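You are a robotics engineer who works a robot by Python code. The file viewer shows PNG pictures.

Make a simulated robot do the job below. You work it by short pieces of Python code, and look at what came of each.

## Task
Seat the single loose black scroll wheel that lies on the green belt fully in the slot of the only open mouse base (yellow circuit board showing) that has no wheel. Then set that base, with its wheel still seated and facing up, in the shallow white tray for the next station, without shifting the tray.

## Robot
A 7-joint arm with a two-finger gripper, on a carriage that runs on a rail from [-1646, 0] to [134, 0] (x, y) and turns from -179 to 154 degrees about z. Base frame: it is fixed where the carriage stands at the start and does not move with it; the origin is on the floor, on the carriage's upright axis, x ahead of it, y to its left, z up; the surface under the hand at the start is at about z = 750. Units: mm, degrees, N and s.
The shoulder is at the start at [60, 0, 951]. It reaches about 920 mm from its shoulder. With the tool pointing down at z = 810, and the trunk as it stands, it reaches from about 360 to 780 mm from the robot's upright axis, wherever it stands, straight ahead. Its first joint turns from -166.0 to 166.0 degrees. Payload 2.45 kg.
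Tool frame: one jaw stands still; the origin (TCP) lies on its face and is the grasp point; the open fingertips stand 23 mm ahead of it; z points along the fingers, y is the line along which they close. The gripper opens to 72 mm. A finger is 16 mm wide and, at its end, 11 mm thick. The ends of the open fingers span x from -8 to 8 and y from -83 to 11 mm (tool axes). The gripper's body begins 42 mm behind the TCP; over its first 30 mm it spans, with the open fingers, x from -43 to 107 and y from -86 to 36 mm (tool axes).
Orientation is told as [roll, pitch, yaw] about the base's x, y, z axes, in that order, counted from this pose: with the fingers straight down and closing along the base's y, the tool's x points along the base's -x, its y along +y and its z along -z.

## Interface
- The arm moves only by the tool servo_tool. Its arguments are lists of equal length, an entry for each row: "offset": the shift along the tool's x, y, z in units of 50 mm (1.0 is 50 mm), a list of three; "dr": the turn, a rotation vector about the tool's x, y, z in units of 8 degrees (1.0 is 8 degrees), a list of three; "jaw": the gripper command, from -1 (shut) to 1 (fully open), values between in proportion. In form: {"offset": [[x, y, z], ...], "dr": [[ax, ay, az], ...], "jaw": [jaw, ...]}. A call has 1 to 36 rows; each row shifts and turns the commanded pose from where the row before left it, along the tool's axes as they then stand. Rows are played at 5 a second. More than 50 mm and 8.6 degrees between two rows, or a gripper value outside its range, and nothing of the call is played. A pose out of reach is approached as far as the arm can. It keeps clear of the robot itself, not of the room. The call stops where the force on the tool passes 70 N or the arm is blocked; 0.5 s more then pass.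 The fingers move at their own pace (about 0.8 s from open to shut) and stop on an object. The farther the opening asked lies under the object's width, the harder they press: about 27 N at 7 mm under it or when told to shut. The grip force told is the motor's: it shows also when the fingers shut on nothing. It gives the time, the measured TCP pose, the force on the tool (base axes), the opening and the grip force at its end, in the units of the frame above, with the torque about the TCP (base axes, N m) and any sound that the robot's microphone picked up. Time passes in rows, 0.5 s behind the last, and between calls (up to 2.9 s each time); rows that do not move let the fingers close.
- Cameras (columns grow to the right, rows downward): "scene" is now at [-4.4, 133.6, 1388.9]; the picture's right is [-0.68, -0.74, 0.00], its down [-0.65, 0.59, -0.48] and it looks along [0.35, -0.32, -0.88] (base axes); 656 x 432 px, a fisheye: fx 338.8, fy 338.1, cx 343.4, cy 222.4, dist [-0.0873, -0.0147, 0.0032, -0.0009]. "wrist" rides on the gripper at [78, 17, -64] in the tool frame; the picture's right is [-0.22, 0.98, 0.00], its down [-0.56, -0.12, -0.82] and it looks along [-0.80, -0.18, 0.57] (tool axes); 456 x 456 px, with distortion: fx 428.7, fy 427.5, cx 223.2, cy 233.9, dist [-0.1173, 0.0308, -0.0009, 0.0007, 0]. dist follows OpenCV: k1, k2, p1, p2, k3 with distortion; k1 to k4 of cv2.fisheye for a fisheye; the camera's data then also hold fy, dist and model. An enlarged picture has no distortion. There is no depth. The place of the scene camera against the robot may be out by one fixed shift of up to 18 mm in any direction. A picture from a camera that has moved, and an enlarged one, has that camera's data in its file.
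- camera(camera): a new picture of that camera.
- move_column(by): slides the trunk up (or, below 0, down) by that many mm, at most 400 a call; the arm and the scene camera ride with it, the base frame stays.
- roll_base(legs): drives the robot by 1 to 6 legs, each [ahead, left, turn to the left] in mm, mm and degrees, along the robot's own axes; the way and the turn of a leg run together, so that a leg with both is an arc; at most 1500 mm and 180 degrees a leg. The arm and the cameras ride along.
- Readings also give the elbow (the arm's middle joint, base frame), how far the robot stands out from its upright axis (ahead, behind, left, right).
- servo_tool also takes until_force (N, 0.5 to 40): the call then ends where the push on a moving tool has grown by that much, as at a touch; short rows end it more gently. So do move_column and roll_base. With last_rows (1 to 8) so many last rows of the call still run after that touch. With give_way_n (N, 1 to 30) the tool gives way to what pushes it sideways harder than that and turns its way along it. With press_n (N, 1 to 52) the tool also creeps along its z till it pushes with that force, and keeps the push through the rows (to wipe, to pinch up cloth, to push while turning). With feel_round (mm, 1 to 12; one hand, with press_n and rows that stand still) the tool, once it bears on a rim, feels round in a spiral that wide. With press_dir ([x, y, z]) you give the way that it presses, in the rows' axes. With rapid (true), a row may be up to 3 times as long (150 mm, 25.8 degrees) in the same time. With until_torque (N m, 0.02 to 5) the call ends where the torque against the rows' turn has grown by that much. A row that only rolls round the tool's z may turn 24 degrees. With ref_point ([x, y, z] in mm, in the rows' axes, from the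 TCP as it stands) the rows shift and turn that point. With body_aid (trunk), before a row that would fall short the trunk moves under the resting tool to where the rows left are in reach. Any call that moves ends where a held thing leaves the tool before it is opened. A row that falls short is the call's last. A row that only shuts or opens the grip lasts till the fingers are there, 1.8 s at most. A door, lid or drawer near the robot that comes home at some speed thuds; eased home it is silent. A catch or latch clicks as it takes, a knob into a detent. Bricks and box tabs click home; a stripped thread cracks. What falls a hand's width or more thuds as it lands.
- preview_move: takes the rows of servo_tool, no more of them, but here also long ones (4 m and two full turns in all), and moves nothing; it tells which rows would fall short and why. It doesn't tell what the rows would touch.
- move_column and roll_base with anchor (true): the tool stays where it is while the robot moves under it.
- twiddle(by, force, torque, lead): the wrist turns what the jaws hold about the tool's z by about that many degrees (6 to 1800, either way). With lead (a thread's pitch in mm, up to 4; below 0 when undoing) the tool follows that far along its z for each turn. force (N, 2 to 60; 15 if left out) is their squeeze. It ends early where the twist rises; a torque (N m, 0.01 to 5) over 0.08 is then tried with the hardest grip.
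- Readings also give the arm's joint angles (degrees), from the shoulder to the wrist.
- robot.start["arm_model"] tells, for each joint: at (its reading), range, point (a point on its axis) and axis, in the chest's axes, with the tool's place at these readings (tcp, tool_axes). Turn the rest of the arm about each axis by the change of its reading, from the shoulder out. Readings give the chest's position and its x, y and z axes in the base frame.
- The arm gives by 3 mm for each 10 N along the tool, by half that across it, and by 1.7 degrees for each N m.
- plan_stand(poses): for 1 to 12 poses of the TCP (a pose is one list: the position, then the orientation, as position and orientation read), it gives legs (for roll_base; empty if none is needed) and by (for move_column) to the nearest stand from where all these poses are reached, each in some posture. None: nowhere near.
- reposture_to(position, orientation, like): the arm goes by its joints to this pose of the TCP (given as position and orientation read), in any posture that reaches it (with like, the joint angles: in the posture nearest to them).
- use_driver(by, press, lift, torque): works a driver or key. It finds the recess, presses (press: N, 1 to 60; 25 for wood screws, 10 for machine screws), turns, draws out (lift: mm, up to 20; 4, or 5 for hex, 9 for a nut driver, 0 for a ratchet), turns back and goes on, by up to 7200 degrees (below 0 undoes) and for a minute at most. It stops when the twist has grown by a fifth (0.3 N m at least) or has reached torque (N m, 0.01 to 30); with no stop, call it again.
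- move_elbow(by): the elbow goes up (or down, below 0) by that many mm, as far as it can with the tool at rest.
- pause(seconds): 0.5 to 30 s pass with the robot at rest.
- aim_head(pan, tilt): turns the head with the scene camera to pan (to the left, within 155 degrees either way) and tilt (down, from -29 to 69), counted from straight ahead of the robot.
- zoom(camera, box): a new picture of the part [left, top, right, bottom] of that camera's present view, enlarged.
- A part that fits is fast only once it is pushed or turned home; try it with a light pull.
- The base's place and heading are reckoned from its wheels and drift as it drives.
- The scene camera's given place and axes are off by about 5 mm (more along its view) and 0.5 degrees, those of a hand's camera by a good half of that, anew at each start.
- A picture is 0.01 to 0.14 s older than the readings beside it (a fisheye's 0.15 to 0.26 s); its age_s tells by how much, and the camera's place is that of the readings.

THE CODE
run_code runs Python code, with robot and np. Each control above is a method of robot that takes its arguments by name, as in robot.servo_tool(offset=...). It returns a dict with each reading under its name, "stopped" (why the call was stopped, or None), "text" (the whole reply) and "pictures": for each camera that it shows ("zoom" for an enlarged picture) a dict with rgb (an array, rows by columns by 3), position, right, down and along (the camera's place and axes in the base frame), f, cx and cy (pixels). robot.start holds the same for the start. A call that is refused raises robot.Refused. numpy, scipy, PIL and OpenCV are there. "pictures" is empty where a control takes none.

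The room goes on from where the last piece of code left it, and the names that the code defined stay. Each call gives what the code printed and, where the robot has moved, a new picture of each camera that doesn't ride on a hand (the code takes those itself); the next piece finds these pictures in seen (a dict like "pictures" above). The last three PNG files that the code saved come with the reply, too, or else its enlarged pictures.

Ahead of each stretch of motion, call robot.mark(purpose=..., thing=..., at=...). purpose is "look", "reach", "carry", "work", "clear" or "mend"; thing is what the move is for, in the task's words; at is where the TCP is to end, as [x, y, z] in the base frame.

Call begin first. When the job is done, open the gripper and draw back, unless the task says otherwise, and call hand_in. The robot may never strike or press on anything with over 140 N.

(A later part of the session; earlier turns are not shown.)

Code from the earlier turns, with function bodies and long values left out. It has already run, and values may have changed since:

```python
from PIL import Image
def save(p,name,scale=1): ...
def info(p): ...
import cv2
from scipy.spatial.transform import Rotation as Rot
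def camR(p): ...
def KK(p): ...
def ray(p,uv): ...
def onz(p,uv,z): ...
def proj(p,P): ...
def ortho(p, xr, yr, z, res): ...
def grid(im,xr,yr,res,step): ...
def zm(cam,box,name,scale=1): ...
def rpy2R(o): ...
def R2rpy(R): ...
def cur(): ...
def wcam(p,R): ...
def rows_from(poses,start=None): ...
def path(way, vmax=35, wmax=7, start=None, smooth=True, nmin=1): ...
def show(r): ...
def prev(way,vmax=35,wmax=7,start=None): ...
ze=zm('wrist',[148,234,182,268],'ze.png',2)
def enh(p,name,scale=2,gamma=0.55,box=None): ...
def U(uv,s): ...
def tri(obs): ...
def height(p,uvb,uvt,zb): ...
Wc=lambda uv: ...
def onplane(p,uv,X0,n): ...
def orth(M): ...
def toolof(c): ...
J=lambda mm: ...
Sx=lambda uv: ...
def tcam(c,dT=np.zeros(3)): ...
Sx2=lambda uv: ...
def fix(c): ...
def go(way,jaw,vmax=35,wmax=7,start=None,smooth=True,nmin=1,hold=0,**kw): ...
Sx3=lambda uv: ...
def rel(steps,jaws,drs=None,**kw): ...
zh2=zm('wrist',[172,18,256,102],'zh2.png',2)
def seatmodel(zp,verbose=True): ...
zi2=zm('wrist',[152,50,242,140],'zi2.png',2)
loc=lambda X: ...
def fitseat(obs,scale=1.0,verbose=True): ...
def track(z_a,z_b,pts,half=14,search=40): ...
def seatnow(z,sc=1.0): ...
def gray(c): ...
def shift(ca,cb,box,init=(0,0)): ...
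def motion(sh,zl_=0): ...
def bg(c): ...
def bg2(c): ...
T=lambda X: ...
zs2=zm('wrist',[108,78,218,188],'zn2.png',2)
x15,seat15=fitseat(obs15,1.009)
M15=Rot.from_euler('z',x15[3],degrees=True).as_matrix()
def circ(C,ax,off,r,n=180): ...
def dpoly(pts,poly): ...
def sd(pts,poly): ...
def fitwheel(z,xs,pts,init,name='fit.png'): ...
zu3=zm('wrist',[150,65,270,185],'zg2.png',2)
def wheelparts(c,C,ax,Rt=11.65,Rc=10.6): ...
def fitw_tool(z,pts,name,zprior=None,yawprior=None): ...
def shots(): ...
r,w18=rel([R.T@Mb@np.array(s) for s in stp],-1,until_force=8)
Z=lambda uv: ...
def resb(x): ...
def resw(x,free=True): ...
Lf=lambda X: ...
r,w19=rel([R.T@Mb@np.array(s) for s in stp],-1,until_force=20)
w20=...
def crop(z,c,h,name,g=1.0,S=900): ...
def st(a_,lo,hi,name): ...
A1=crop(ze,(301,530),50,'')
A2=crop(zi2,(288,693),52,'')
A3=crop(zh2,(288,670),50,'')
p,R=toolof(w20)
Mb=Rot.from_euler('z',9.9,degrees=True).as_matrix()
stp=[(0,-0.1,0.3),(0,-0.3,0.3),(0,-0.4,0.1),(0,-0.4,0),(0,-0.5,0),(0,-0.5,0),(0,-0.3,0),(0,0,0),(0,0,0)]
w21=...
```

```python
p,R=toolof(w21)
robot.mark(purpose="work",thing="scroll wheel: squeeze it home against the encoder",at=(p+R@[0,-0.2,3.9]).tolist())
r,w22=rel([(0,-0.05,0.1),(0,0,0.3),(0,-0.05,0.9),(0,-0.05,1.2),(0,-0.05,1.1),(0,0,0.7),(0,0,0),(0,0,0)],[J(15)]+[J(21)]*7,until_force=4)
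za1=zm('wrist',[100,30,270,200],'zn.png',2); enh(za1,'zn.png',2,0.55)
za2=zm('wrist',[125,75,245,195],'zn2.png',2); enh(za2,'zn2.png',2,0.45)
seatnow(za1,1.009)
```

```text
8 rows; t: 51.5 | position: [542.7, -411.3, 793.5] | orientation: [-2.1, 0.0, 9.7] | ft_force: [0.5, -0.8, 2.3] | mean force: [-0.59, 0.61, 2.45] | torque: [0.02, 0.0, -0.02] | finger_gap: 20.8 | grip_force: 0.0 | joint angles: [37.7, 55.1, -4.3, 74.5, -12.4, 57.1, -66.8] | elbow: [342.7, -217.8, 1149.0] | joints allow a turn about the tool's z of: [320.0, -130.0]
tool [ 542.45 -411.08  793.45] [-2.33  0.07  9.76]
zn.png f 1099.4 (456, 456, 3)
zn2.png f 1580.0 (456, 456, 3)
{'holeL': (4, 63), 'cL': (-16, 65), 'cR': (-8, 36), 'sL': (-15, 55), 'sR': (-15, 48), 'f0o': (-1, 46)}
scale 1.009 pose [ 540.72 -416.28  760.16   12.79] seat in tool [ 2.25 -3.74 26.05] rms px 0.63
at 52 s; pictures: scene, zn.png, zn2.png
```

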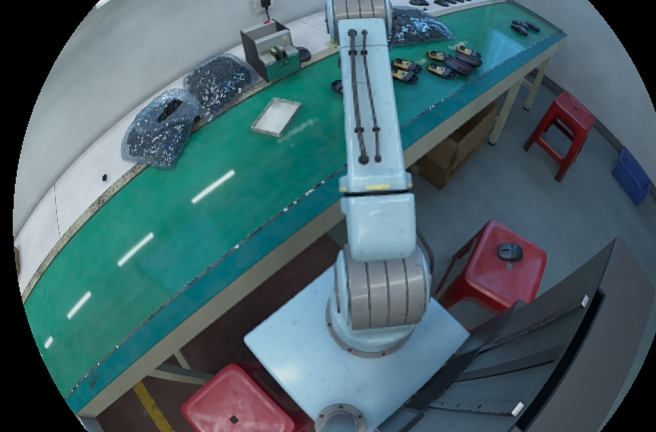

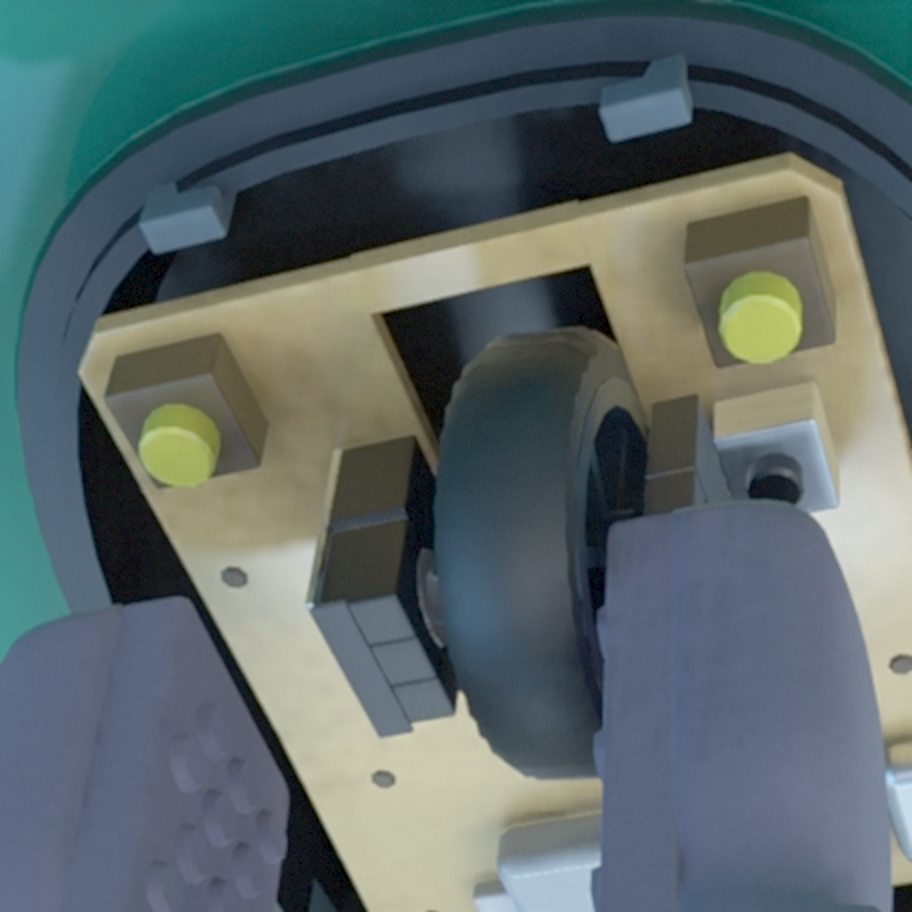

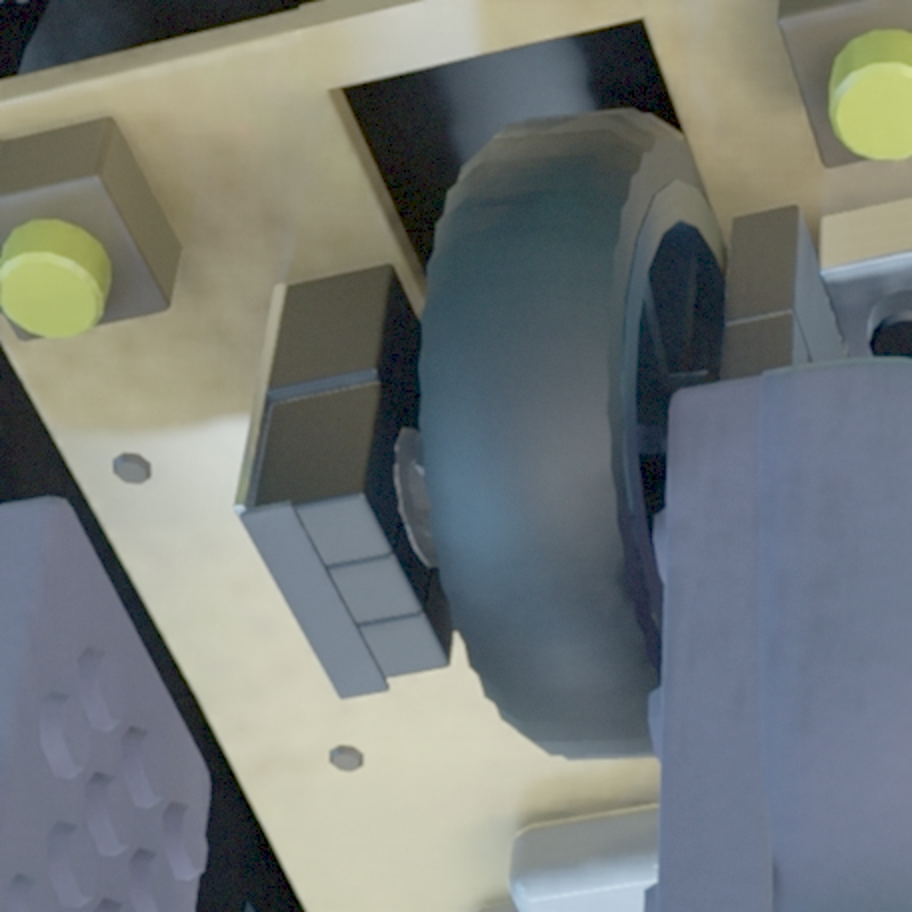

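```python
obs22=[(za1,dict(holeL=(234,577),holeR2=(901,664),cL=(78,369),cR=(845,190))),(za2,dict(sL=(328,89),sR=(644,18),f0i=(732,219),f0o=(798,205),e0=(392,264),e0o=(275,286),ffi=(725,324),ffo=(793,311),ef=(378,371),et=(235,506),eti=(361,493)))]
x22,seat22=fitseat(obs22,1.009); M22=Rot.from_euler('z',x22[3],degrees=True).as_matrix(); L22=lambda X:(X-x22[:3])@M22
print(L22(onz(fix(za2),U([(295,505),(361,493),(328,566),(392,553),(358,625),(422,613),(385,677),(450,665),(341,698)],2),x22[2]+12.1)))
L15=lambda X:(X-x15[:3])@M15
print(L15(onz(fix(zs2),U([(147,602),(218,592),(184,663),(253,653)],2),x15[2]+12.1)))
pts22=dict(tyre=[(505,124),(625,107),(460,172),(428,270),(420,380),(432,540),(462,645),(500,715),(560,757),(650,759),(680,130),(705,200)],
 rin=[(683,221),(655,255),(640,320),(637,400),(642,480),(708,250)],rout=[(678,180),(645,220),(626,320),(623,420),(705,205)])
xw,C22,ax22=fitwheel(za2,x22,pts22,[0.3,1,6,0.1,8])
```

```text
scale 1.009 pose [ 540.67 -416.3   760.17   13.05] seat in tool [ 2.31 -3.75 26.04] rms px 0.48
[[ -4.29  -9.07  12.1 ]
 [ -4.25  -6.53  12.1 ]
 [ -1.2   -9.04  12.1 ]
 [ -1.25  -6.51  12.1 ]
 [  1.9   -9.09  12.1 ]
 [  1.88  -6.52  12.1 ]
 [  4.74  -9.11  12.1 ]
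 [  4.72  -6.46  12.1 ]
 [  5.42 -11.19  12.1 ]]
[[-1.19 -9.13 12.1 ]
 [-1.1  -6.55 12.1 ]
 [ 1.85 -9.07 12.1 ]
 [ 1.92 -6.5  12.1 ]]
wheel in base [0.5  0.63 6.21 4.63 5.6 ] rms 1.79 stub tip [-0.11 -6.91  5.47] axle tip [ 1.6  14.25  7.54] at fork [1.08 7.74 6.9 ]
wheel in tool [ 2.14 -3.08 27.22] [-0.02  0.99 -0.14]
at 52 s; pictures: fit.png
```

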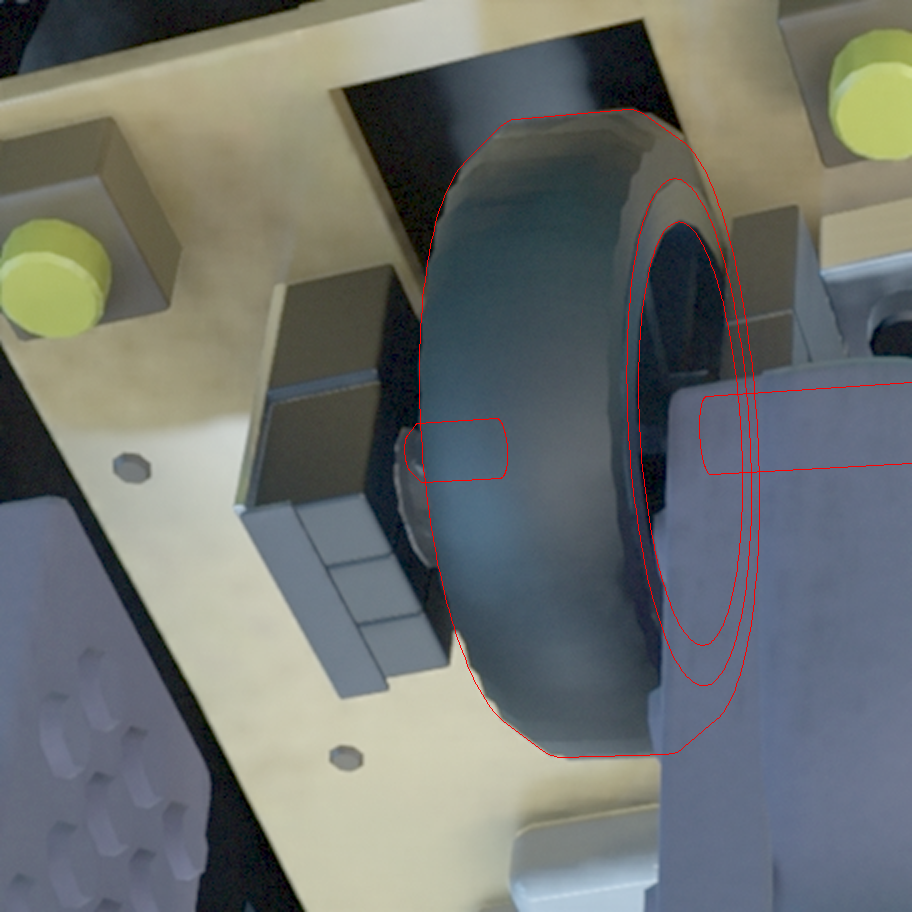

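```python
p,R=toolof(w22)
robot.mark(purpose="mend",thing="scroll wheel: pinch it again after its stub slipped from the hole",at=(p+R@[0.5,0.3,-3.3]).tolist())
r,w23=rel([(0,0.1,-1.2),(0.2,0.3,-1.4),(0.2,0.3,-1.1),(0.1,0.2,-0.5),(0,0,0),(0,0,0),(0,0,0),(0,0,0)],[J(21),J(21),J(21),J(21),J(13),-1,-1,-1],drs=[(0,0,0),(0,0,-1.0),(0,0,-1.4),(0,0,-1.0)]+[(0,0,0)]*4,ref_point=[1.5,0,27])
zz=shots()
```

```text
8 rows; t: 53.9 | position: [541.7, -408.8, 796.6] | orientation: [-2.2, 0.1, 12.8] | ft_force: [0.9, 0.1, 1.1] | mean force: [-0.1, -0.28, 0.04] | torque: [-0.02, -0.05, 0.01] | finger_gap: 6.8 | grip_force: 26.9 | joint angles: [38.0, 54.7, -3.5, 74.9, -13.2, 57.0, -69.3] | elbow: [336.5, -216.8, 1154.7] | joints allow a turn about the tool's z of: [330.0, -120.0]
tool [ 542.94 -408.73  796.63] [-2.19 -0.02 12.76]
zn.png f 1099.4 (456, 456, 3)
zn2.png f 2090.2 (456, 456, 3)
zg2.png f 1578.9 (456, 456, 3)
{'holeL': (-22, 16), 'cL': (-29, 14), 'cR': (-19, 18), 'sL': (-27, 16), 'sR': (-25, 18), 'f0o': (-19, 21)}
scale 1.009 pose [ 541.64 -415.3   760.5    12.76] seat in tool [ 2.43 -4.99 28.92] rms px 0.39
wheel shift {'tip': (-28, -28), 'rim': (24, -21)}
at 54 s; pictures: scene, zn.png, zn2.png, zg2.png
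```

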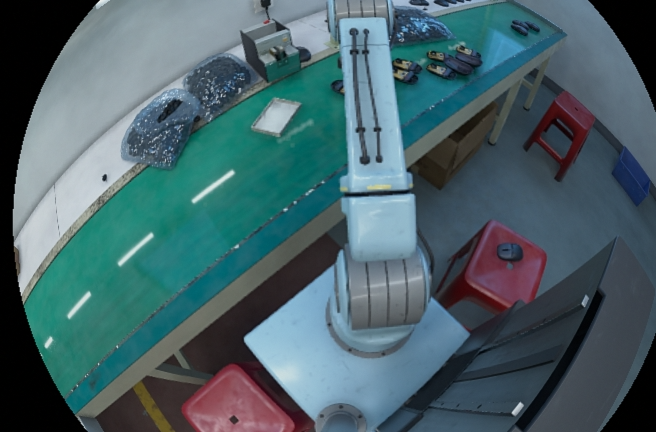

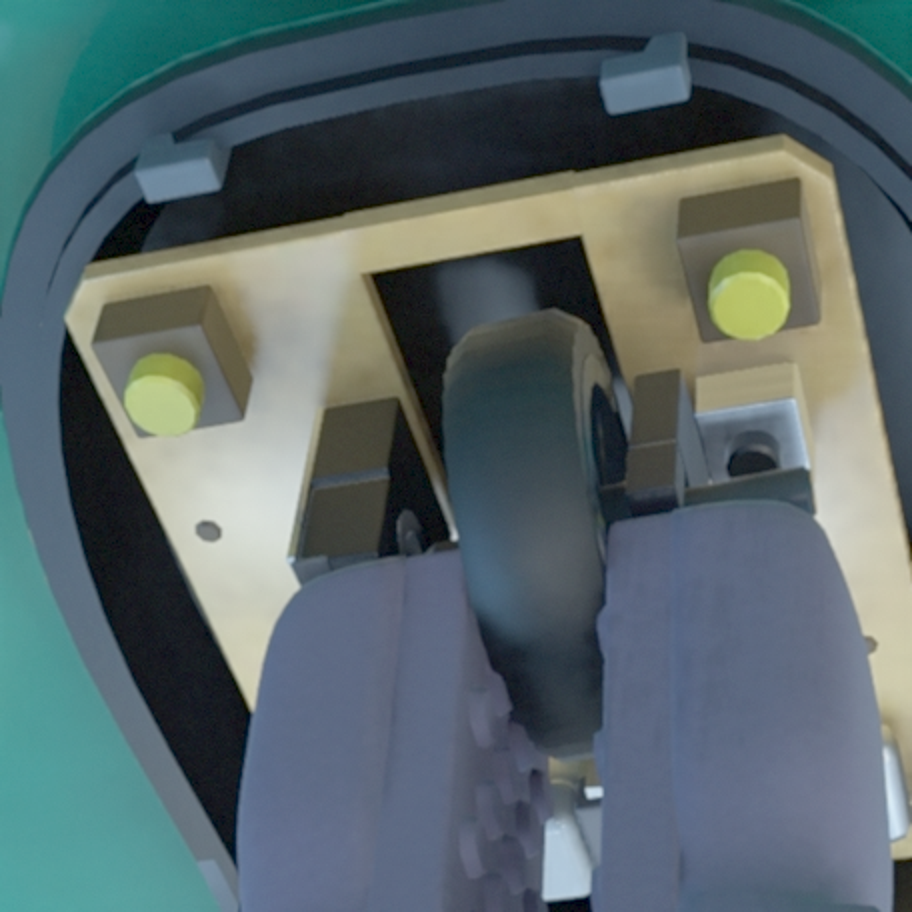

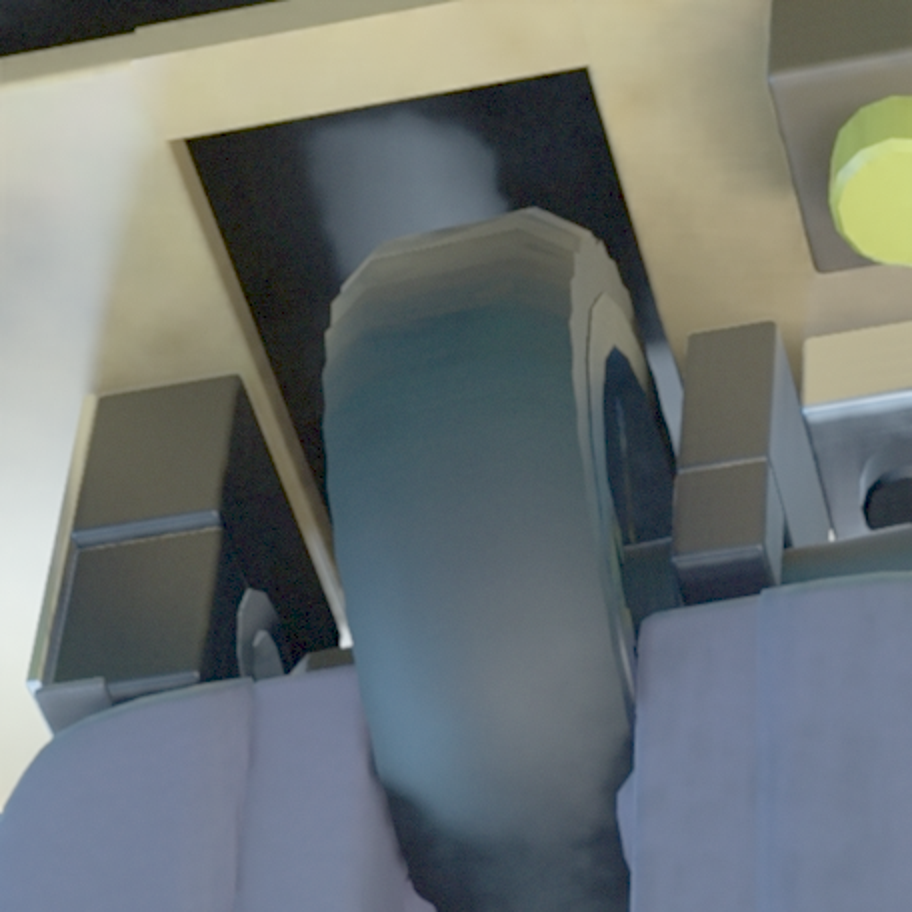

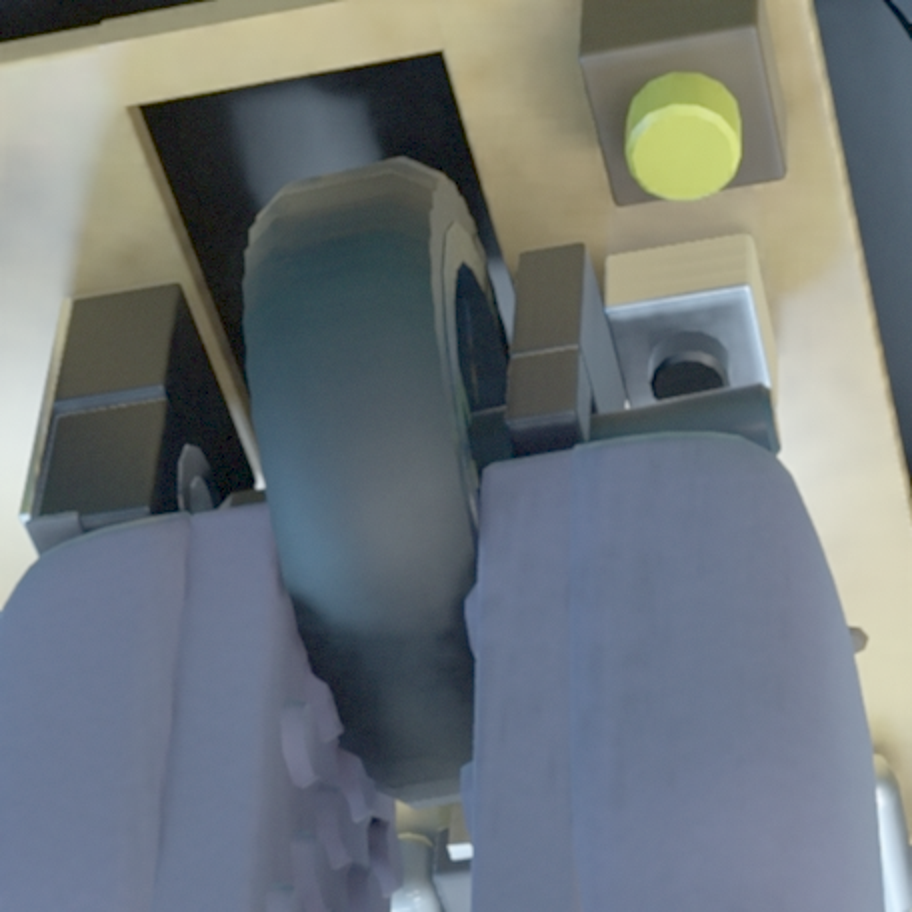

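```python
zc3=zz[2]
pc=dict(tyre=[(291,184),(402,156),(445,175),(247,235),(245,330),(254,430),(270,520),(410,805),(450,799),(480,250),(508,370)],rin=[(463,263),(456,310),(462,385),(485,300),(503,370)],axle=[(592,416),(675,400),(757,384),(773,420)],stub=[(234,492),(262,488)])
fitw_tool(zc3,pc,'fc.png',29.3,0); fitw_tool(zc3,pc,'fc.png')
```

```text
fc.png [ 1.67 -3.29 29.29 -0.04  1.46] rms 1.7
fc.png [ 2.37 -3.17 28.44 -1.09  2.31] rms 0.92
at 54 s; pictures: fc.png
```

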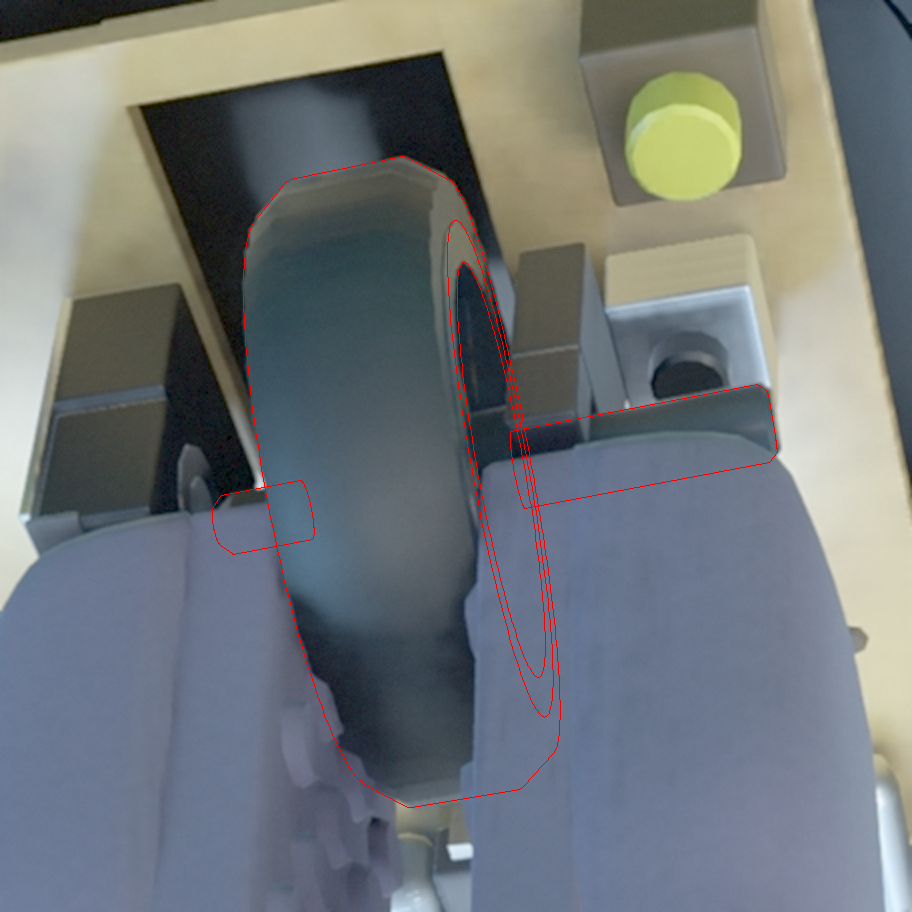

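```python
p,R=toolof(w23); Mb=Rot.from_euler('z',12.8,degrees=True).as_matrix()
robot.mark(purpose="work",thing="scroll wheel: level its axle and slide its stub into the encoder",at=(p+Mb@[0,-3.5,0]).tolist())
def relw(stp,drs,ref,jaw=-1,**kw):
    # steps given in the mouse base's axes; turns about the tool's axes
    R=toolof(robot.camera(camera='wrist')['pictures']['wrist'])[1]; out=[]
    for s,d in zip(stp,drs): out.append(R.T@Mb@np.array(s,float)); R=R@Rot.from_rotvec(np.radians(d)).as_matrix()
    return rel(out,jaw,drs=drs,ref_point=list(ref),**kw)
stp=[(0,0.2,0),(-0.1,0.2,-0.1),(-0.1,0.1,-0.2),(0,0,-0.3),(0,-0.2,-0.3),(0,-0.5,-0.2),(0,-0.6,0),(0,-0.6,0),(0,-0.4,0),(0,0,0),(0,0,0),(0,0,0)]
drs=[(-0.6,0,0),(-1.0,0,0),(-1.0,0,0),(-0.6,0,0),(-0.2,0,0)]+[(0,0,0)]*7
r,w24=relw(stp,drs,(2.4,5.0,30.2),until_force=8)
zu3_old=zu3; 
def shots():
    a_=zm('wrist',[100,30,270,200],'zn.png',2); enh(a_,'zn.png',2,0.55)
    b_=zm('wrist',[150,65,240,155],'zn2.png',2); enh(b_,'zn2.png',2,0.45)
    c_=zm('wrist',[150,65,270,185],'zg2.png',2); enh(c_,'zg2.png',2,0.5)
    seatnow(a_,1.009); print('wheel shift',{k:(v[0]-q[0],v[1]-q[1]) for (k,v),q in zip(track(zc3,c_,dict(top=(402,165),rim=(460,250)),half=8,search=14).items(),[(402,165),(460,250)])})
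    return a_,b_,c_
zz=shots()
```

```text
12 rows; t: 56.5 | position: [542.8, -412.4, 795.8] | orientation: [0.9, 0.1, 13.1] | ft_force: [0.0, 1.1, 3.6] | mean force: [-0.16, 1.57, 2.64] | torque: [0.02, 0.02, 0.04] | finger_gap: 6.8 | grip_force: 26.5 | joint angles: [39.4, 56.1, -2.3, 71.7, -13.8, 62.3, -72.5] | elbow: [337.1, -229.3, 1146.0] | joints allow a turn about the tool's z of: [330.0, -120.0]
tool [ 542.99 -411.67  795.23] [ 0.92  0.15 13.13]
zn.png f 1099.4 (456, 456, 3)
zn2.png f 2090.2 (456, 456, 3)
zg2.png f 1578.9 (456, 456, 3)
{'holeL': (-3, 24), 'cL': (-8, 19), 'cR': (15, 10), 'sL': (2, 16), 'sR': (8, 14), 'f0o': (10, 16)}
scale 1.009 pose [ 540.9  -414.92  759.16   12.09] seat in tool [ 2.4  -3.14 28.62] rms px 0.62
wheel shift {'top': (3, 0), 'rim': (2, 0)}
at 57 s; pictures: scene, zn.png, zn2.png, zg2.png
```

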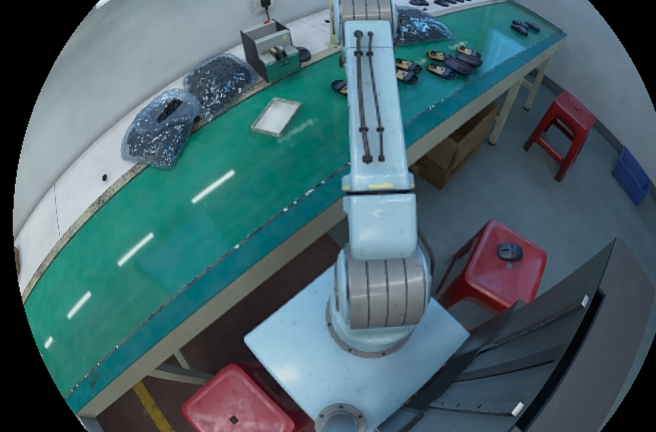

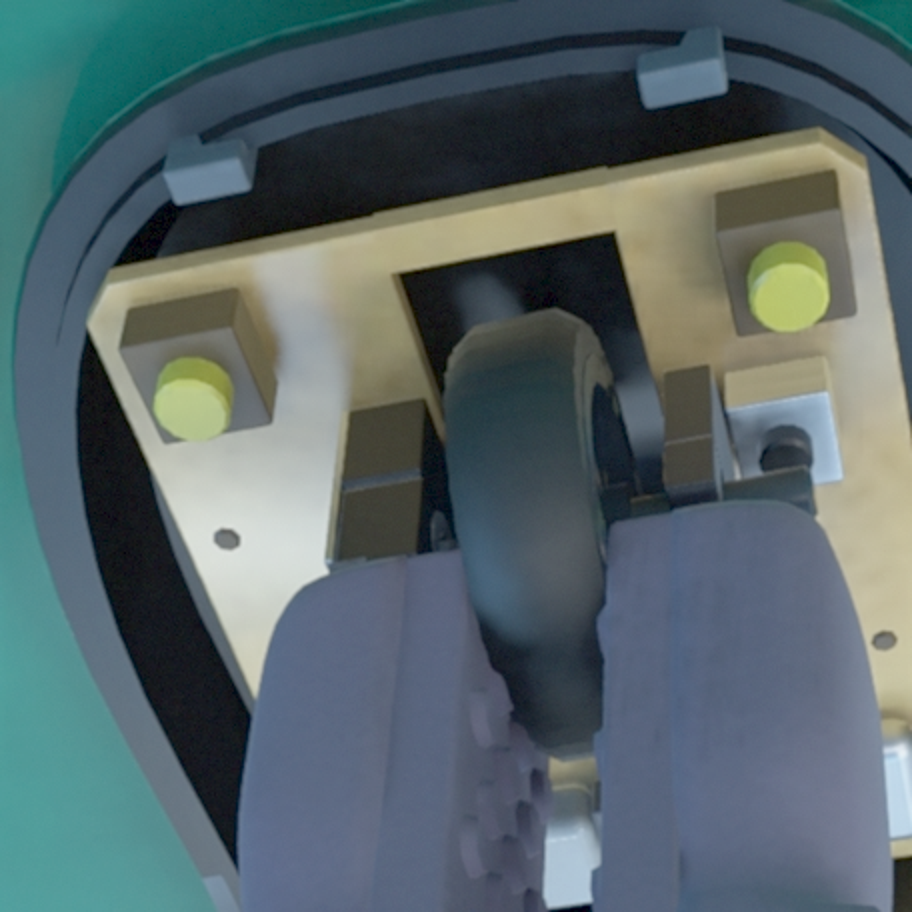

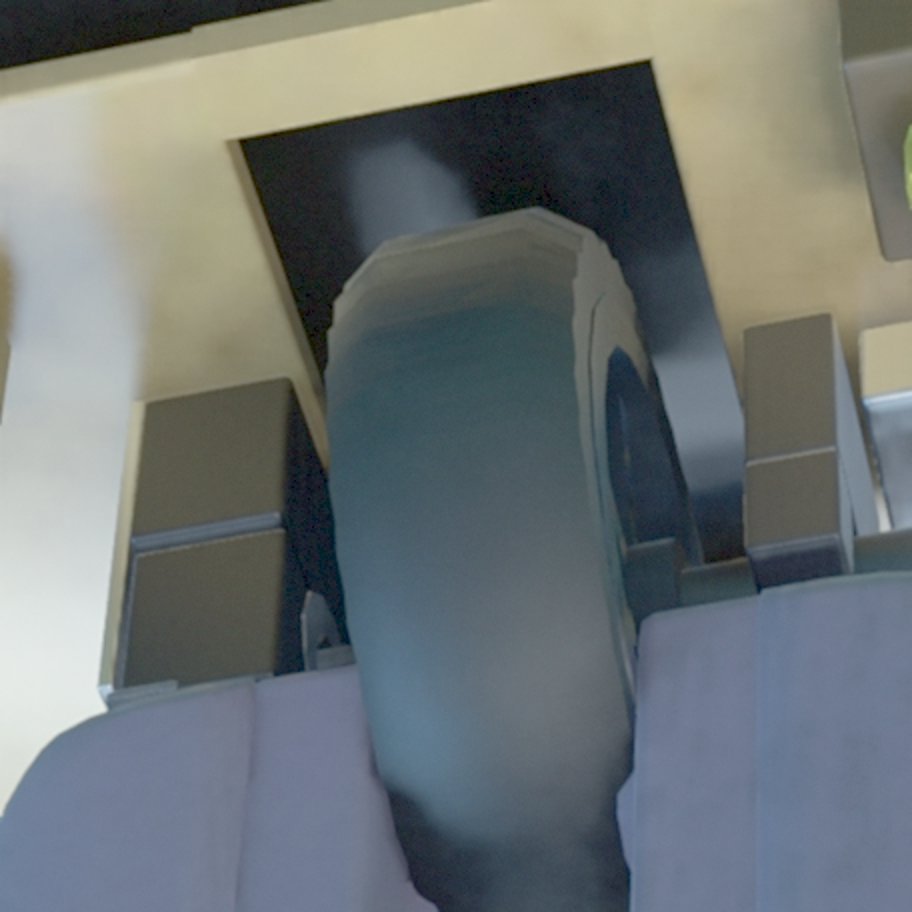

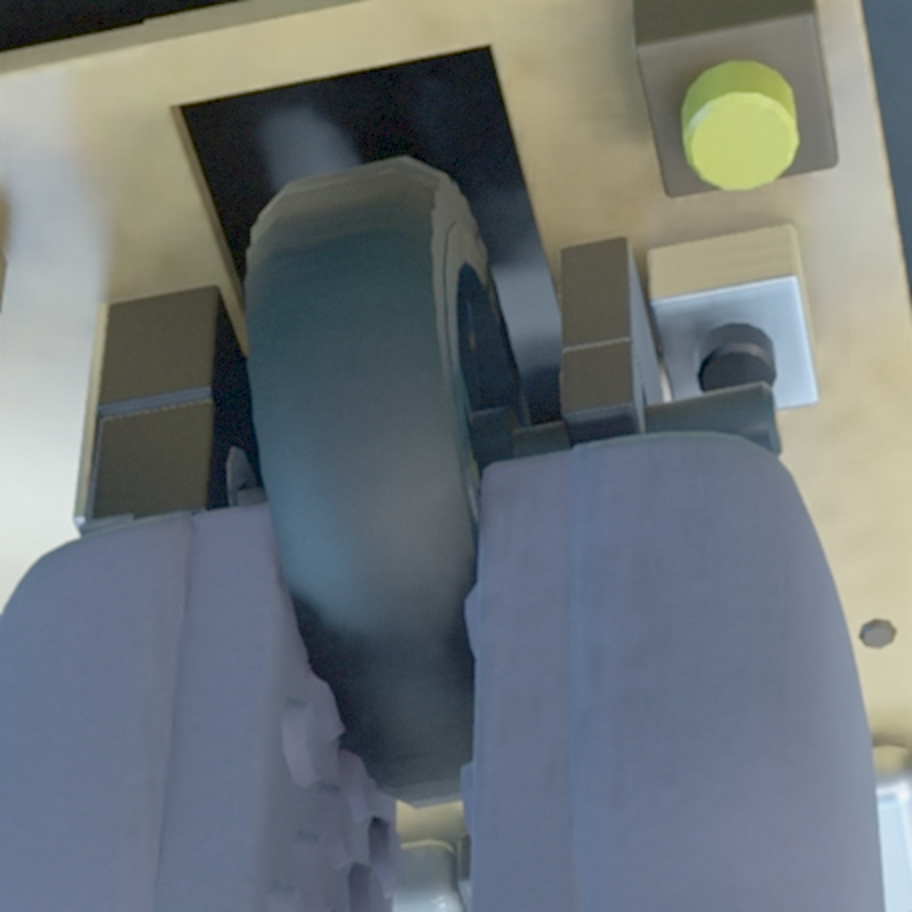

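```python
p,R=toolof(w24); Mb=Rot.from_euler('z',12.1,degrees=True).as_matrix()
robot.mark(purpose="work",thing="scroll wheel: press its stub home into the encoder with a twist",at=(p+Mb@[4.4,-1.5,-0.3]).tolist())
stp=[(0,-0.3,-1.2),(0,-0.9,-2.1),(0,-1.2,-2.2),(0,-1.3,-1.5),(0,-1.0,-0.5),(0,-0.6,0),(0,-0.6,0),(0,-0.5,0),(0,-0.5,0),(0,-0.3,0),(0,0,0),(0,0,0),(0,0,0)]
drs=[(0,0,0)]*4+[(0,0.7,0),(0,1.7,0),(0,2,0),(0,2,0),(0,1.8,0),(0,0.8,0)]+[(0,0,0)]*3
r,w25=relw(stp,drs,(2.4,-3.1,28.5),until_force=36)
zz=shots()
```

```text
13 rows; t: 59.3 | position: [547.2, -416.3, 795.4] | orientation: [1.2, 8.8, 12.9] | ft_force: [-2.9, 7.8, 15.6] | mean force: [-3.49, 8.09, 16.18] | torque: [0.03, 0.07, -0.01] | finger_gap: 6.8 | grip_force: 26.5 | joint angles: [35.4, 60.2, -7.0, 63.4, -21.0, 74.3, -72.8] | elbow: [360.1, -222.2, 1119.2] | joints allow a turn about the tool's z of: [330.0, -110.0]
tool [ 547.92 -416.37  795.21] [ 1.06  8.96 13.05]
zn.png f 1099.4 (456, 456, 3)
zn2.png f 2090.2 (456, 456, 3)
zg2.png f 1578.9 (456, 456, 3)
{'holeL': (9, 54), 'cL': (11, 33), 'cR': (17, 22), 'sL': (12, 27), 'sR': (15, 24), 'f0o': (16, 36)}
scale 1.009 pose [ 542.1  -420.34  759.99   12.47] seat in tool [ 1.87 -3.07 28.39] rms px 0.71
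wheel shift {'top': (7, -1), 'rim': (6, -1)}
at 59 s; pictures: scene, zn.png, zn2.png, zg2.png
```

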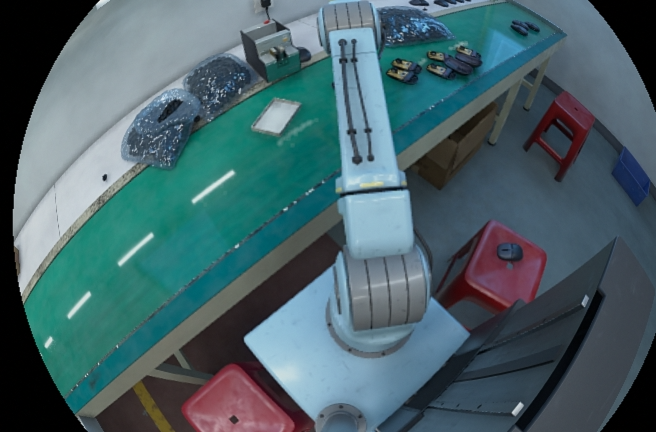

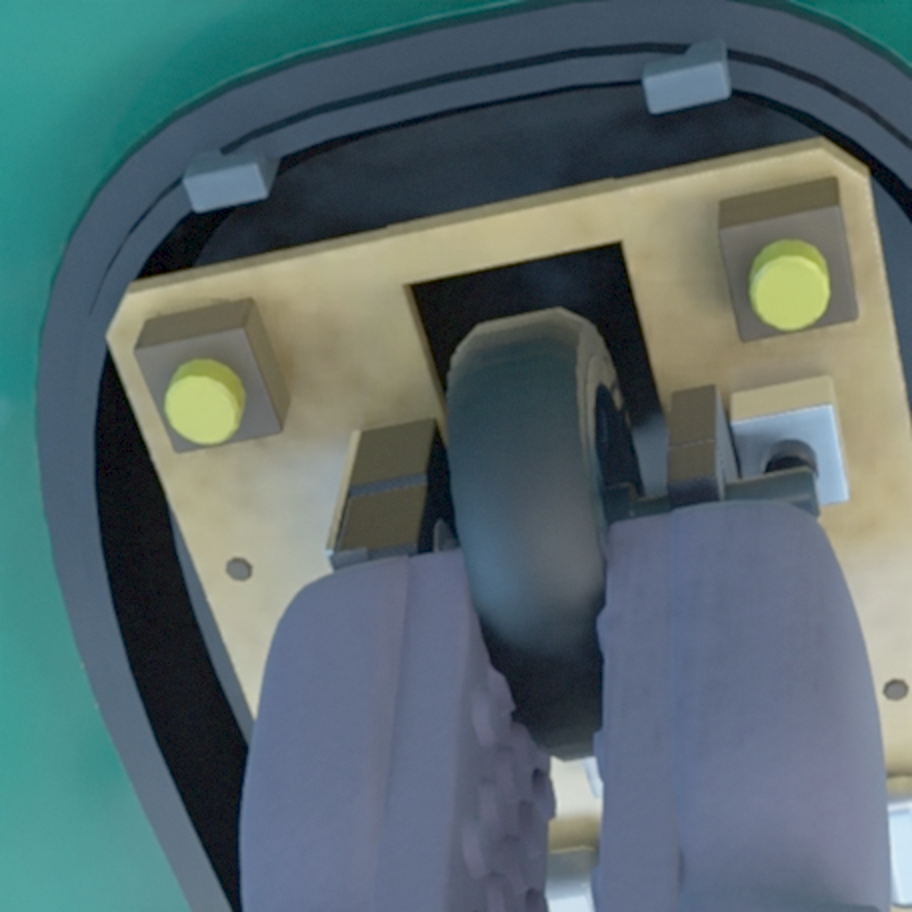

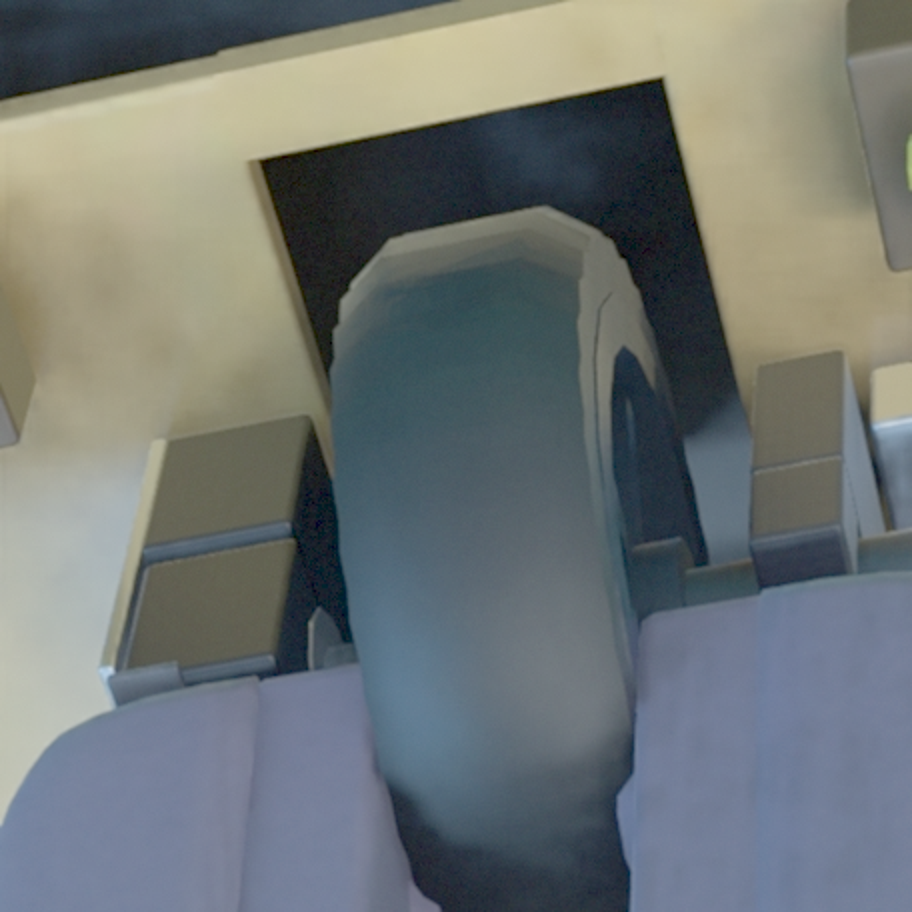

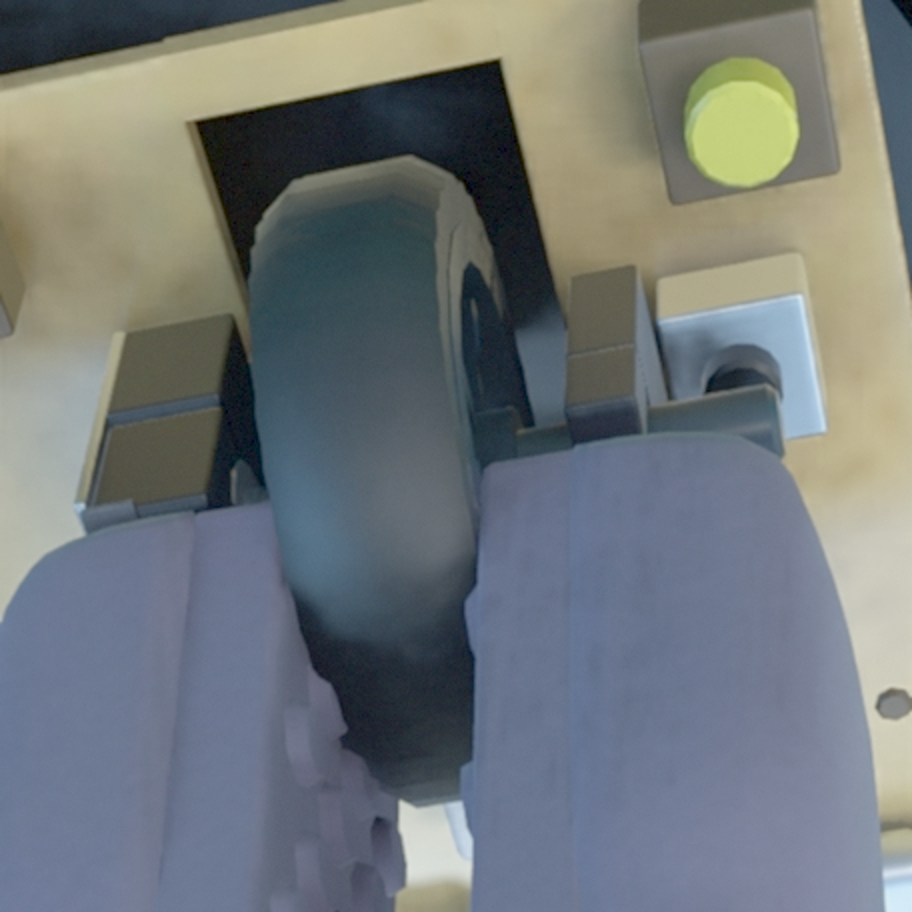

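```python
p,R=toolof(w25); Mb=Rot.from_euler('z',12.5,degrees=True).as_matrix()
robot.mark(purpose="work",thing="scroll wheel: press its stub home into the encoder with a twist",at=(p+Mb@[-4.4,-1.0,0.3]).tolist())
stp=[(0,-0.3,0),(0,-0.5,0),(0,-0.6,0),(0,-0.6,0),(0,-0.6,0),(0,-0.6,0),(0,-0.4,0),(0,0,0),(0,0,0),(0,0,0)]
drs=[(0.3,-0.8,0),(0.4,-1.8,0),(0.3,-2,0),(0,-2,0),(0,-1.7,0),(0,-0.7,0)]+[(0,0,0)]*4
r,w26=relw(stp,drs,(2.3,-3.0,28.5),until_force=25)
zz=shots()
```

```text
10 rows; t: 61.5 | position: [545.5, -420.2, 795.2] | orientation: [0.2, 0.1, 13.1] | ft_force: [-0.3, 8.1, 16.2] | mean force: [-1.07, 8.79, 15.84] | torque: [0.1, 0.08, 0.02] | finger_gap: 6.6 | grip_force: 26.7 | joint angles: [39.6, 57.0, -2.5, 69.8, -14.3, 62.6, -72.6] | elbow: [336.8, -233.2, 1139.8] | joints allow a turn about the tool's z of: [330.0, -120.0]
tool [ 545.39 -419.7   796.28] [ 0.08  0.07 13.12]
zn.png f 1099.4 (456, 456, 3)
zn2.png f 2090.2 (456, 456, 3)
zg2.png f 1578.9 (456, 456, 3)
{'holeL': (1, 21), 'cL': (-3, 16), 'cR': (21, 11), 'sL': (6, 14), 'sR': (13, 13), 'f0o': (15, 17)}
scale 1.009 pose [ 543.2  -423.17  760.52   12.24] seat in tool [ 2.58 -2.91 28.35] rms px 0.45
wheel shift {'top': (15, -1), 'rim': (13, -1)}
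at 62 s; pictures: scene, zn.png, zn2.png, zg2.png
```

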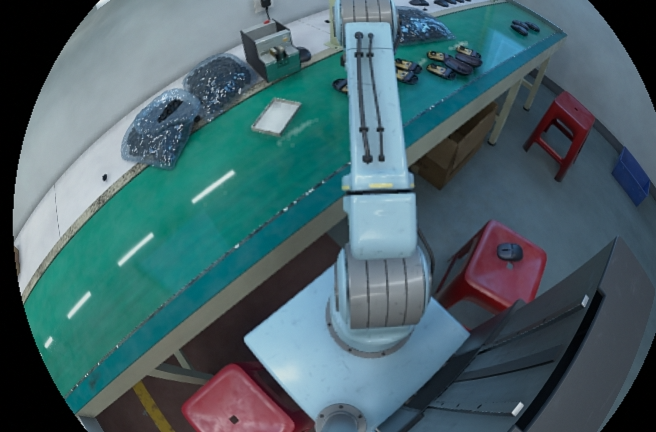

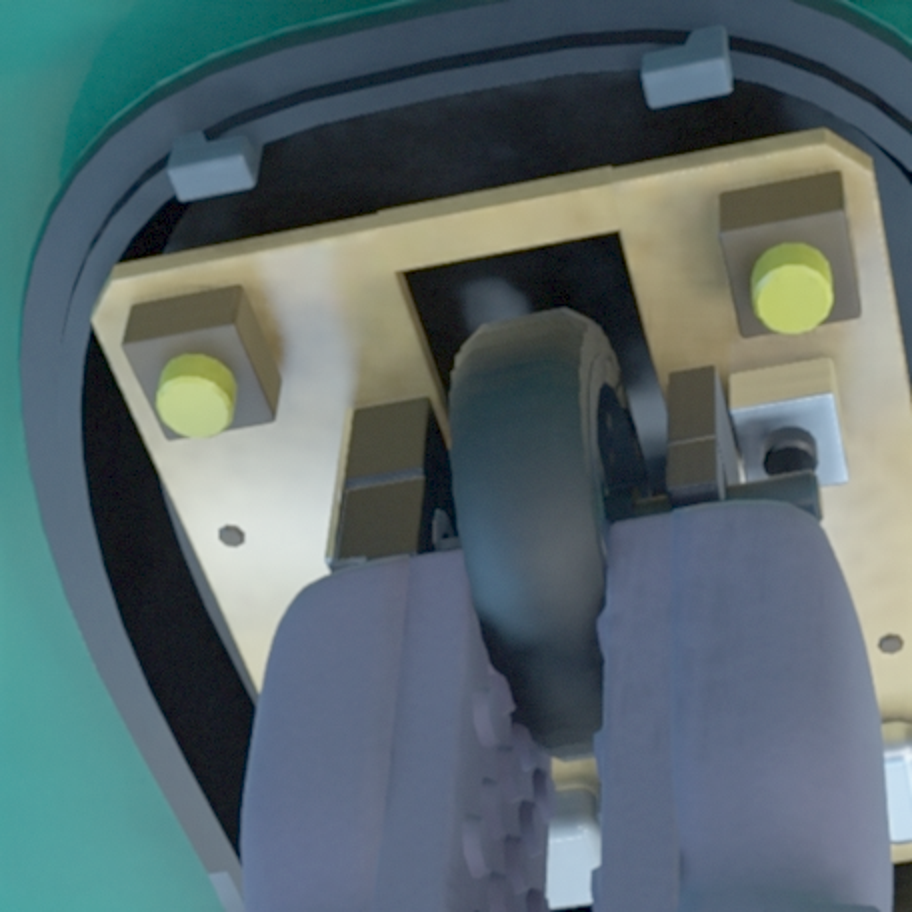

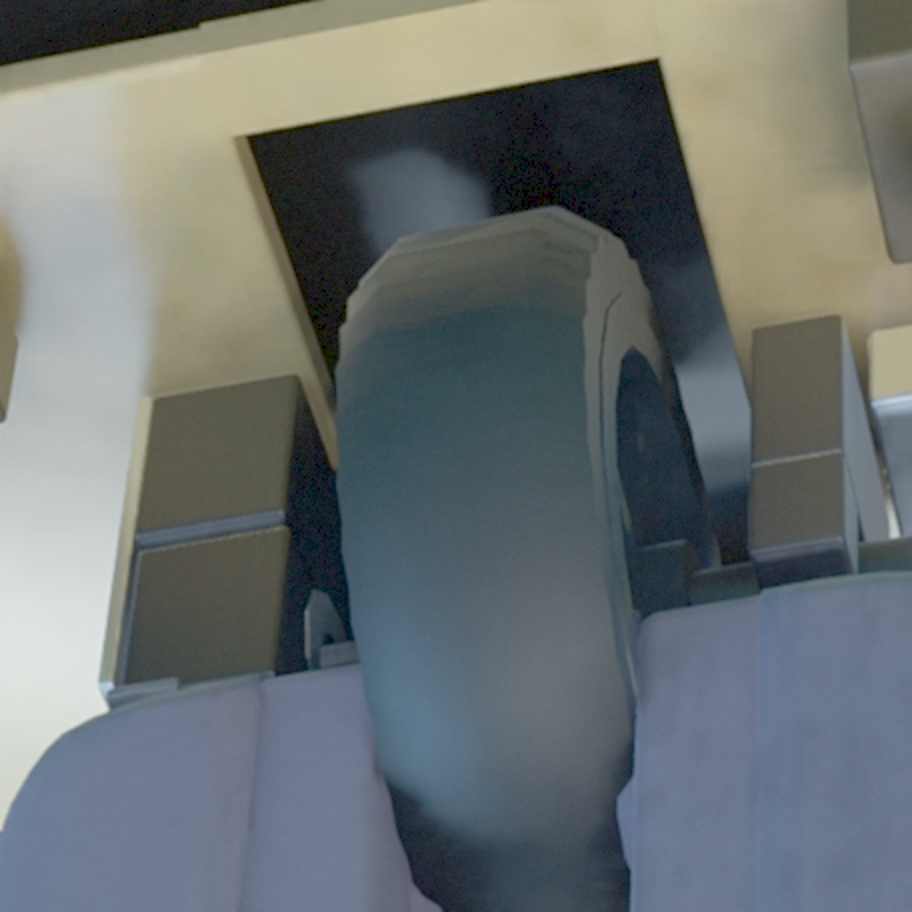

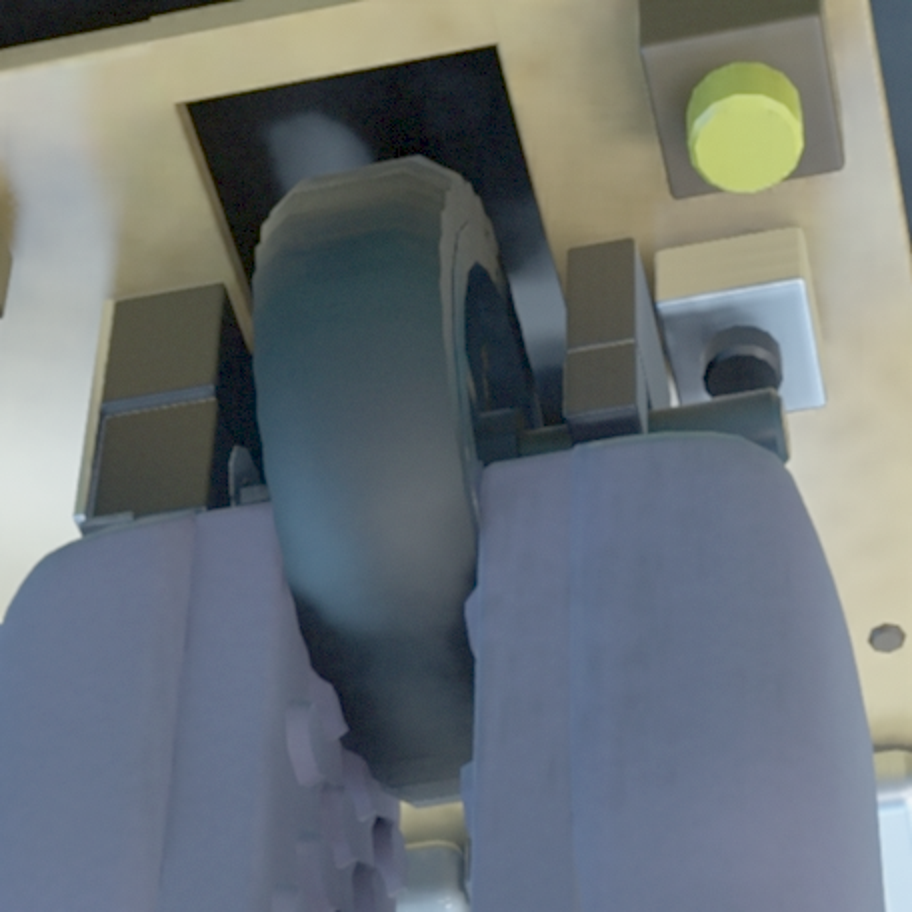

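```python
p,R=toolof(w26); Mb=Rot.from_euler('z',12.3,degrees=True).as_matrix()
robot.mark(purpose="work",thing="scroll wheel: ease the load off, stub kept in the encoder's mouth",at=p.tolist())
stp=[(0,0.2,0.8),(0,0.4,1.4),(0,0.4,1.4),(0,0.2,0.9),(0,0,0),(0,0,0)]
r,w27=relw(stp,[(0,0,0)]*6,(2.3,-3.0,28.5))
zz=shots()
```

```text
6 rows; t: 62.8 | position: [545.4, -420.7, 795.2] | orientation: [-0.1, 0.1, 13.1] | ft_force: [1.2, 1.8, 7.8] | mean force: [0.89, 2.15, 7.88] | torque: [0.03, 0.01, -0.01] | finger_gap: 6.6 | grip_force: 26.6 | joint angles: [39.6, 56.8, -2.5, 70.1, -14.3, 62.3, -72.5] | elbow: [337.6, -232.0, 1140.0] | joints allow a turn about the tool's z of: [330.0, -120.0]
tool [ 545.33 -420.2   796.33] [-0.06  0.06 13.15]
zn.png f 1099.4 (456, 456, 3)
zn2.png f 2090.2 (456, 456, 3)
zg2.png f 1578.9 (456, 456, 3)
{'holeL': (0, 21), 'cL': (-5, 15), 'cR': (19, 10), 'sL': (4, 14), 'sR': (11, 13), 'f0o': (13, 17)}
scale 1.009 pose [ 543.1  -423.85  760.64   12.36] seat in tool [ 2.66 -3.   28.29] rms px 0.54
wheel shift {'top': (14, -1), 'rim': (12, -1)}
at 63 s; pictures: scene, zn.png, zn2.png, zg2.png
```

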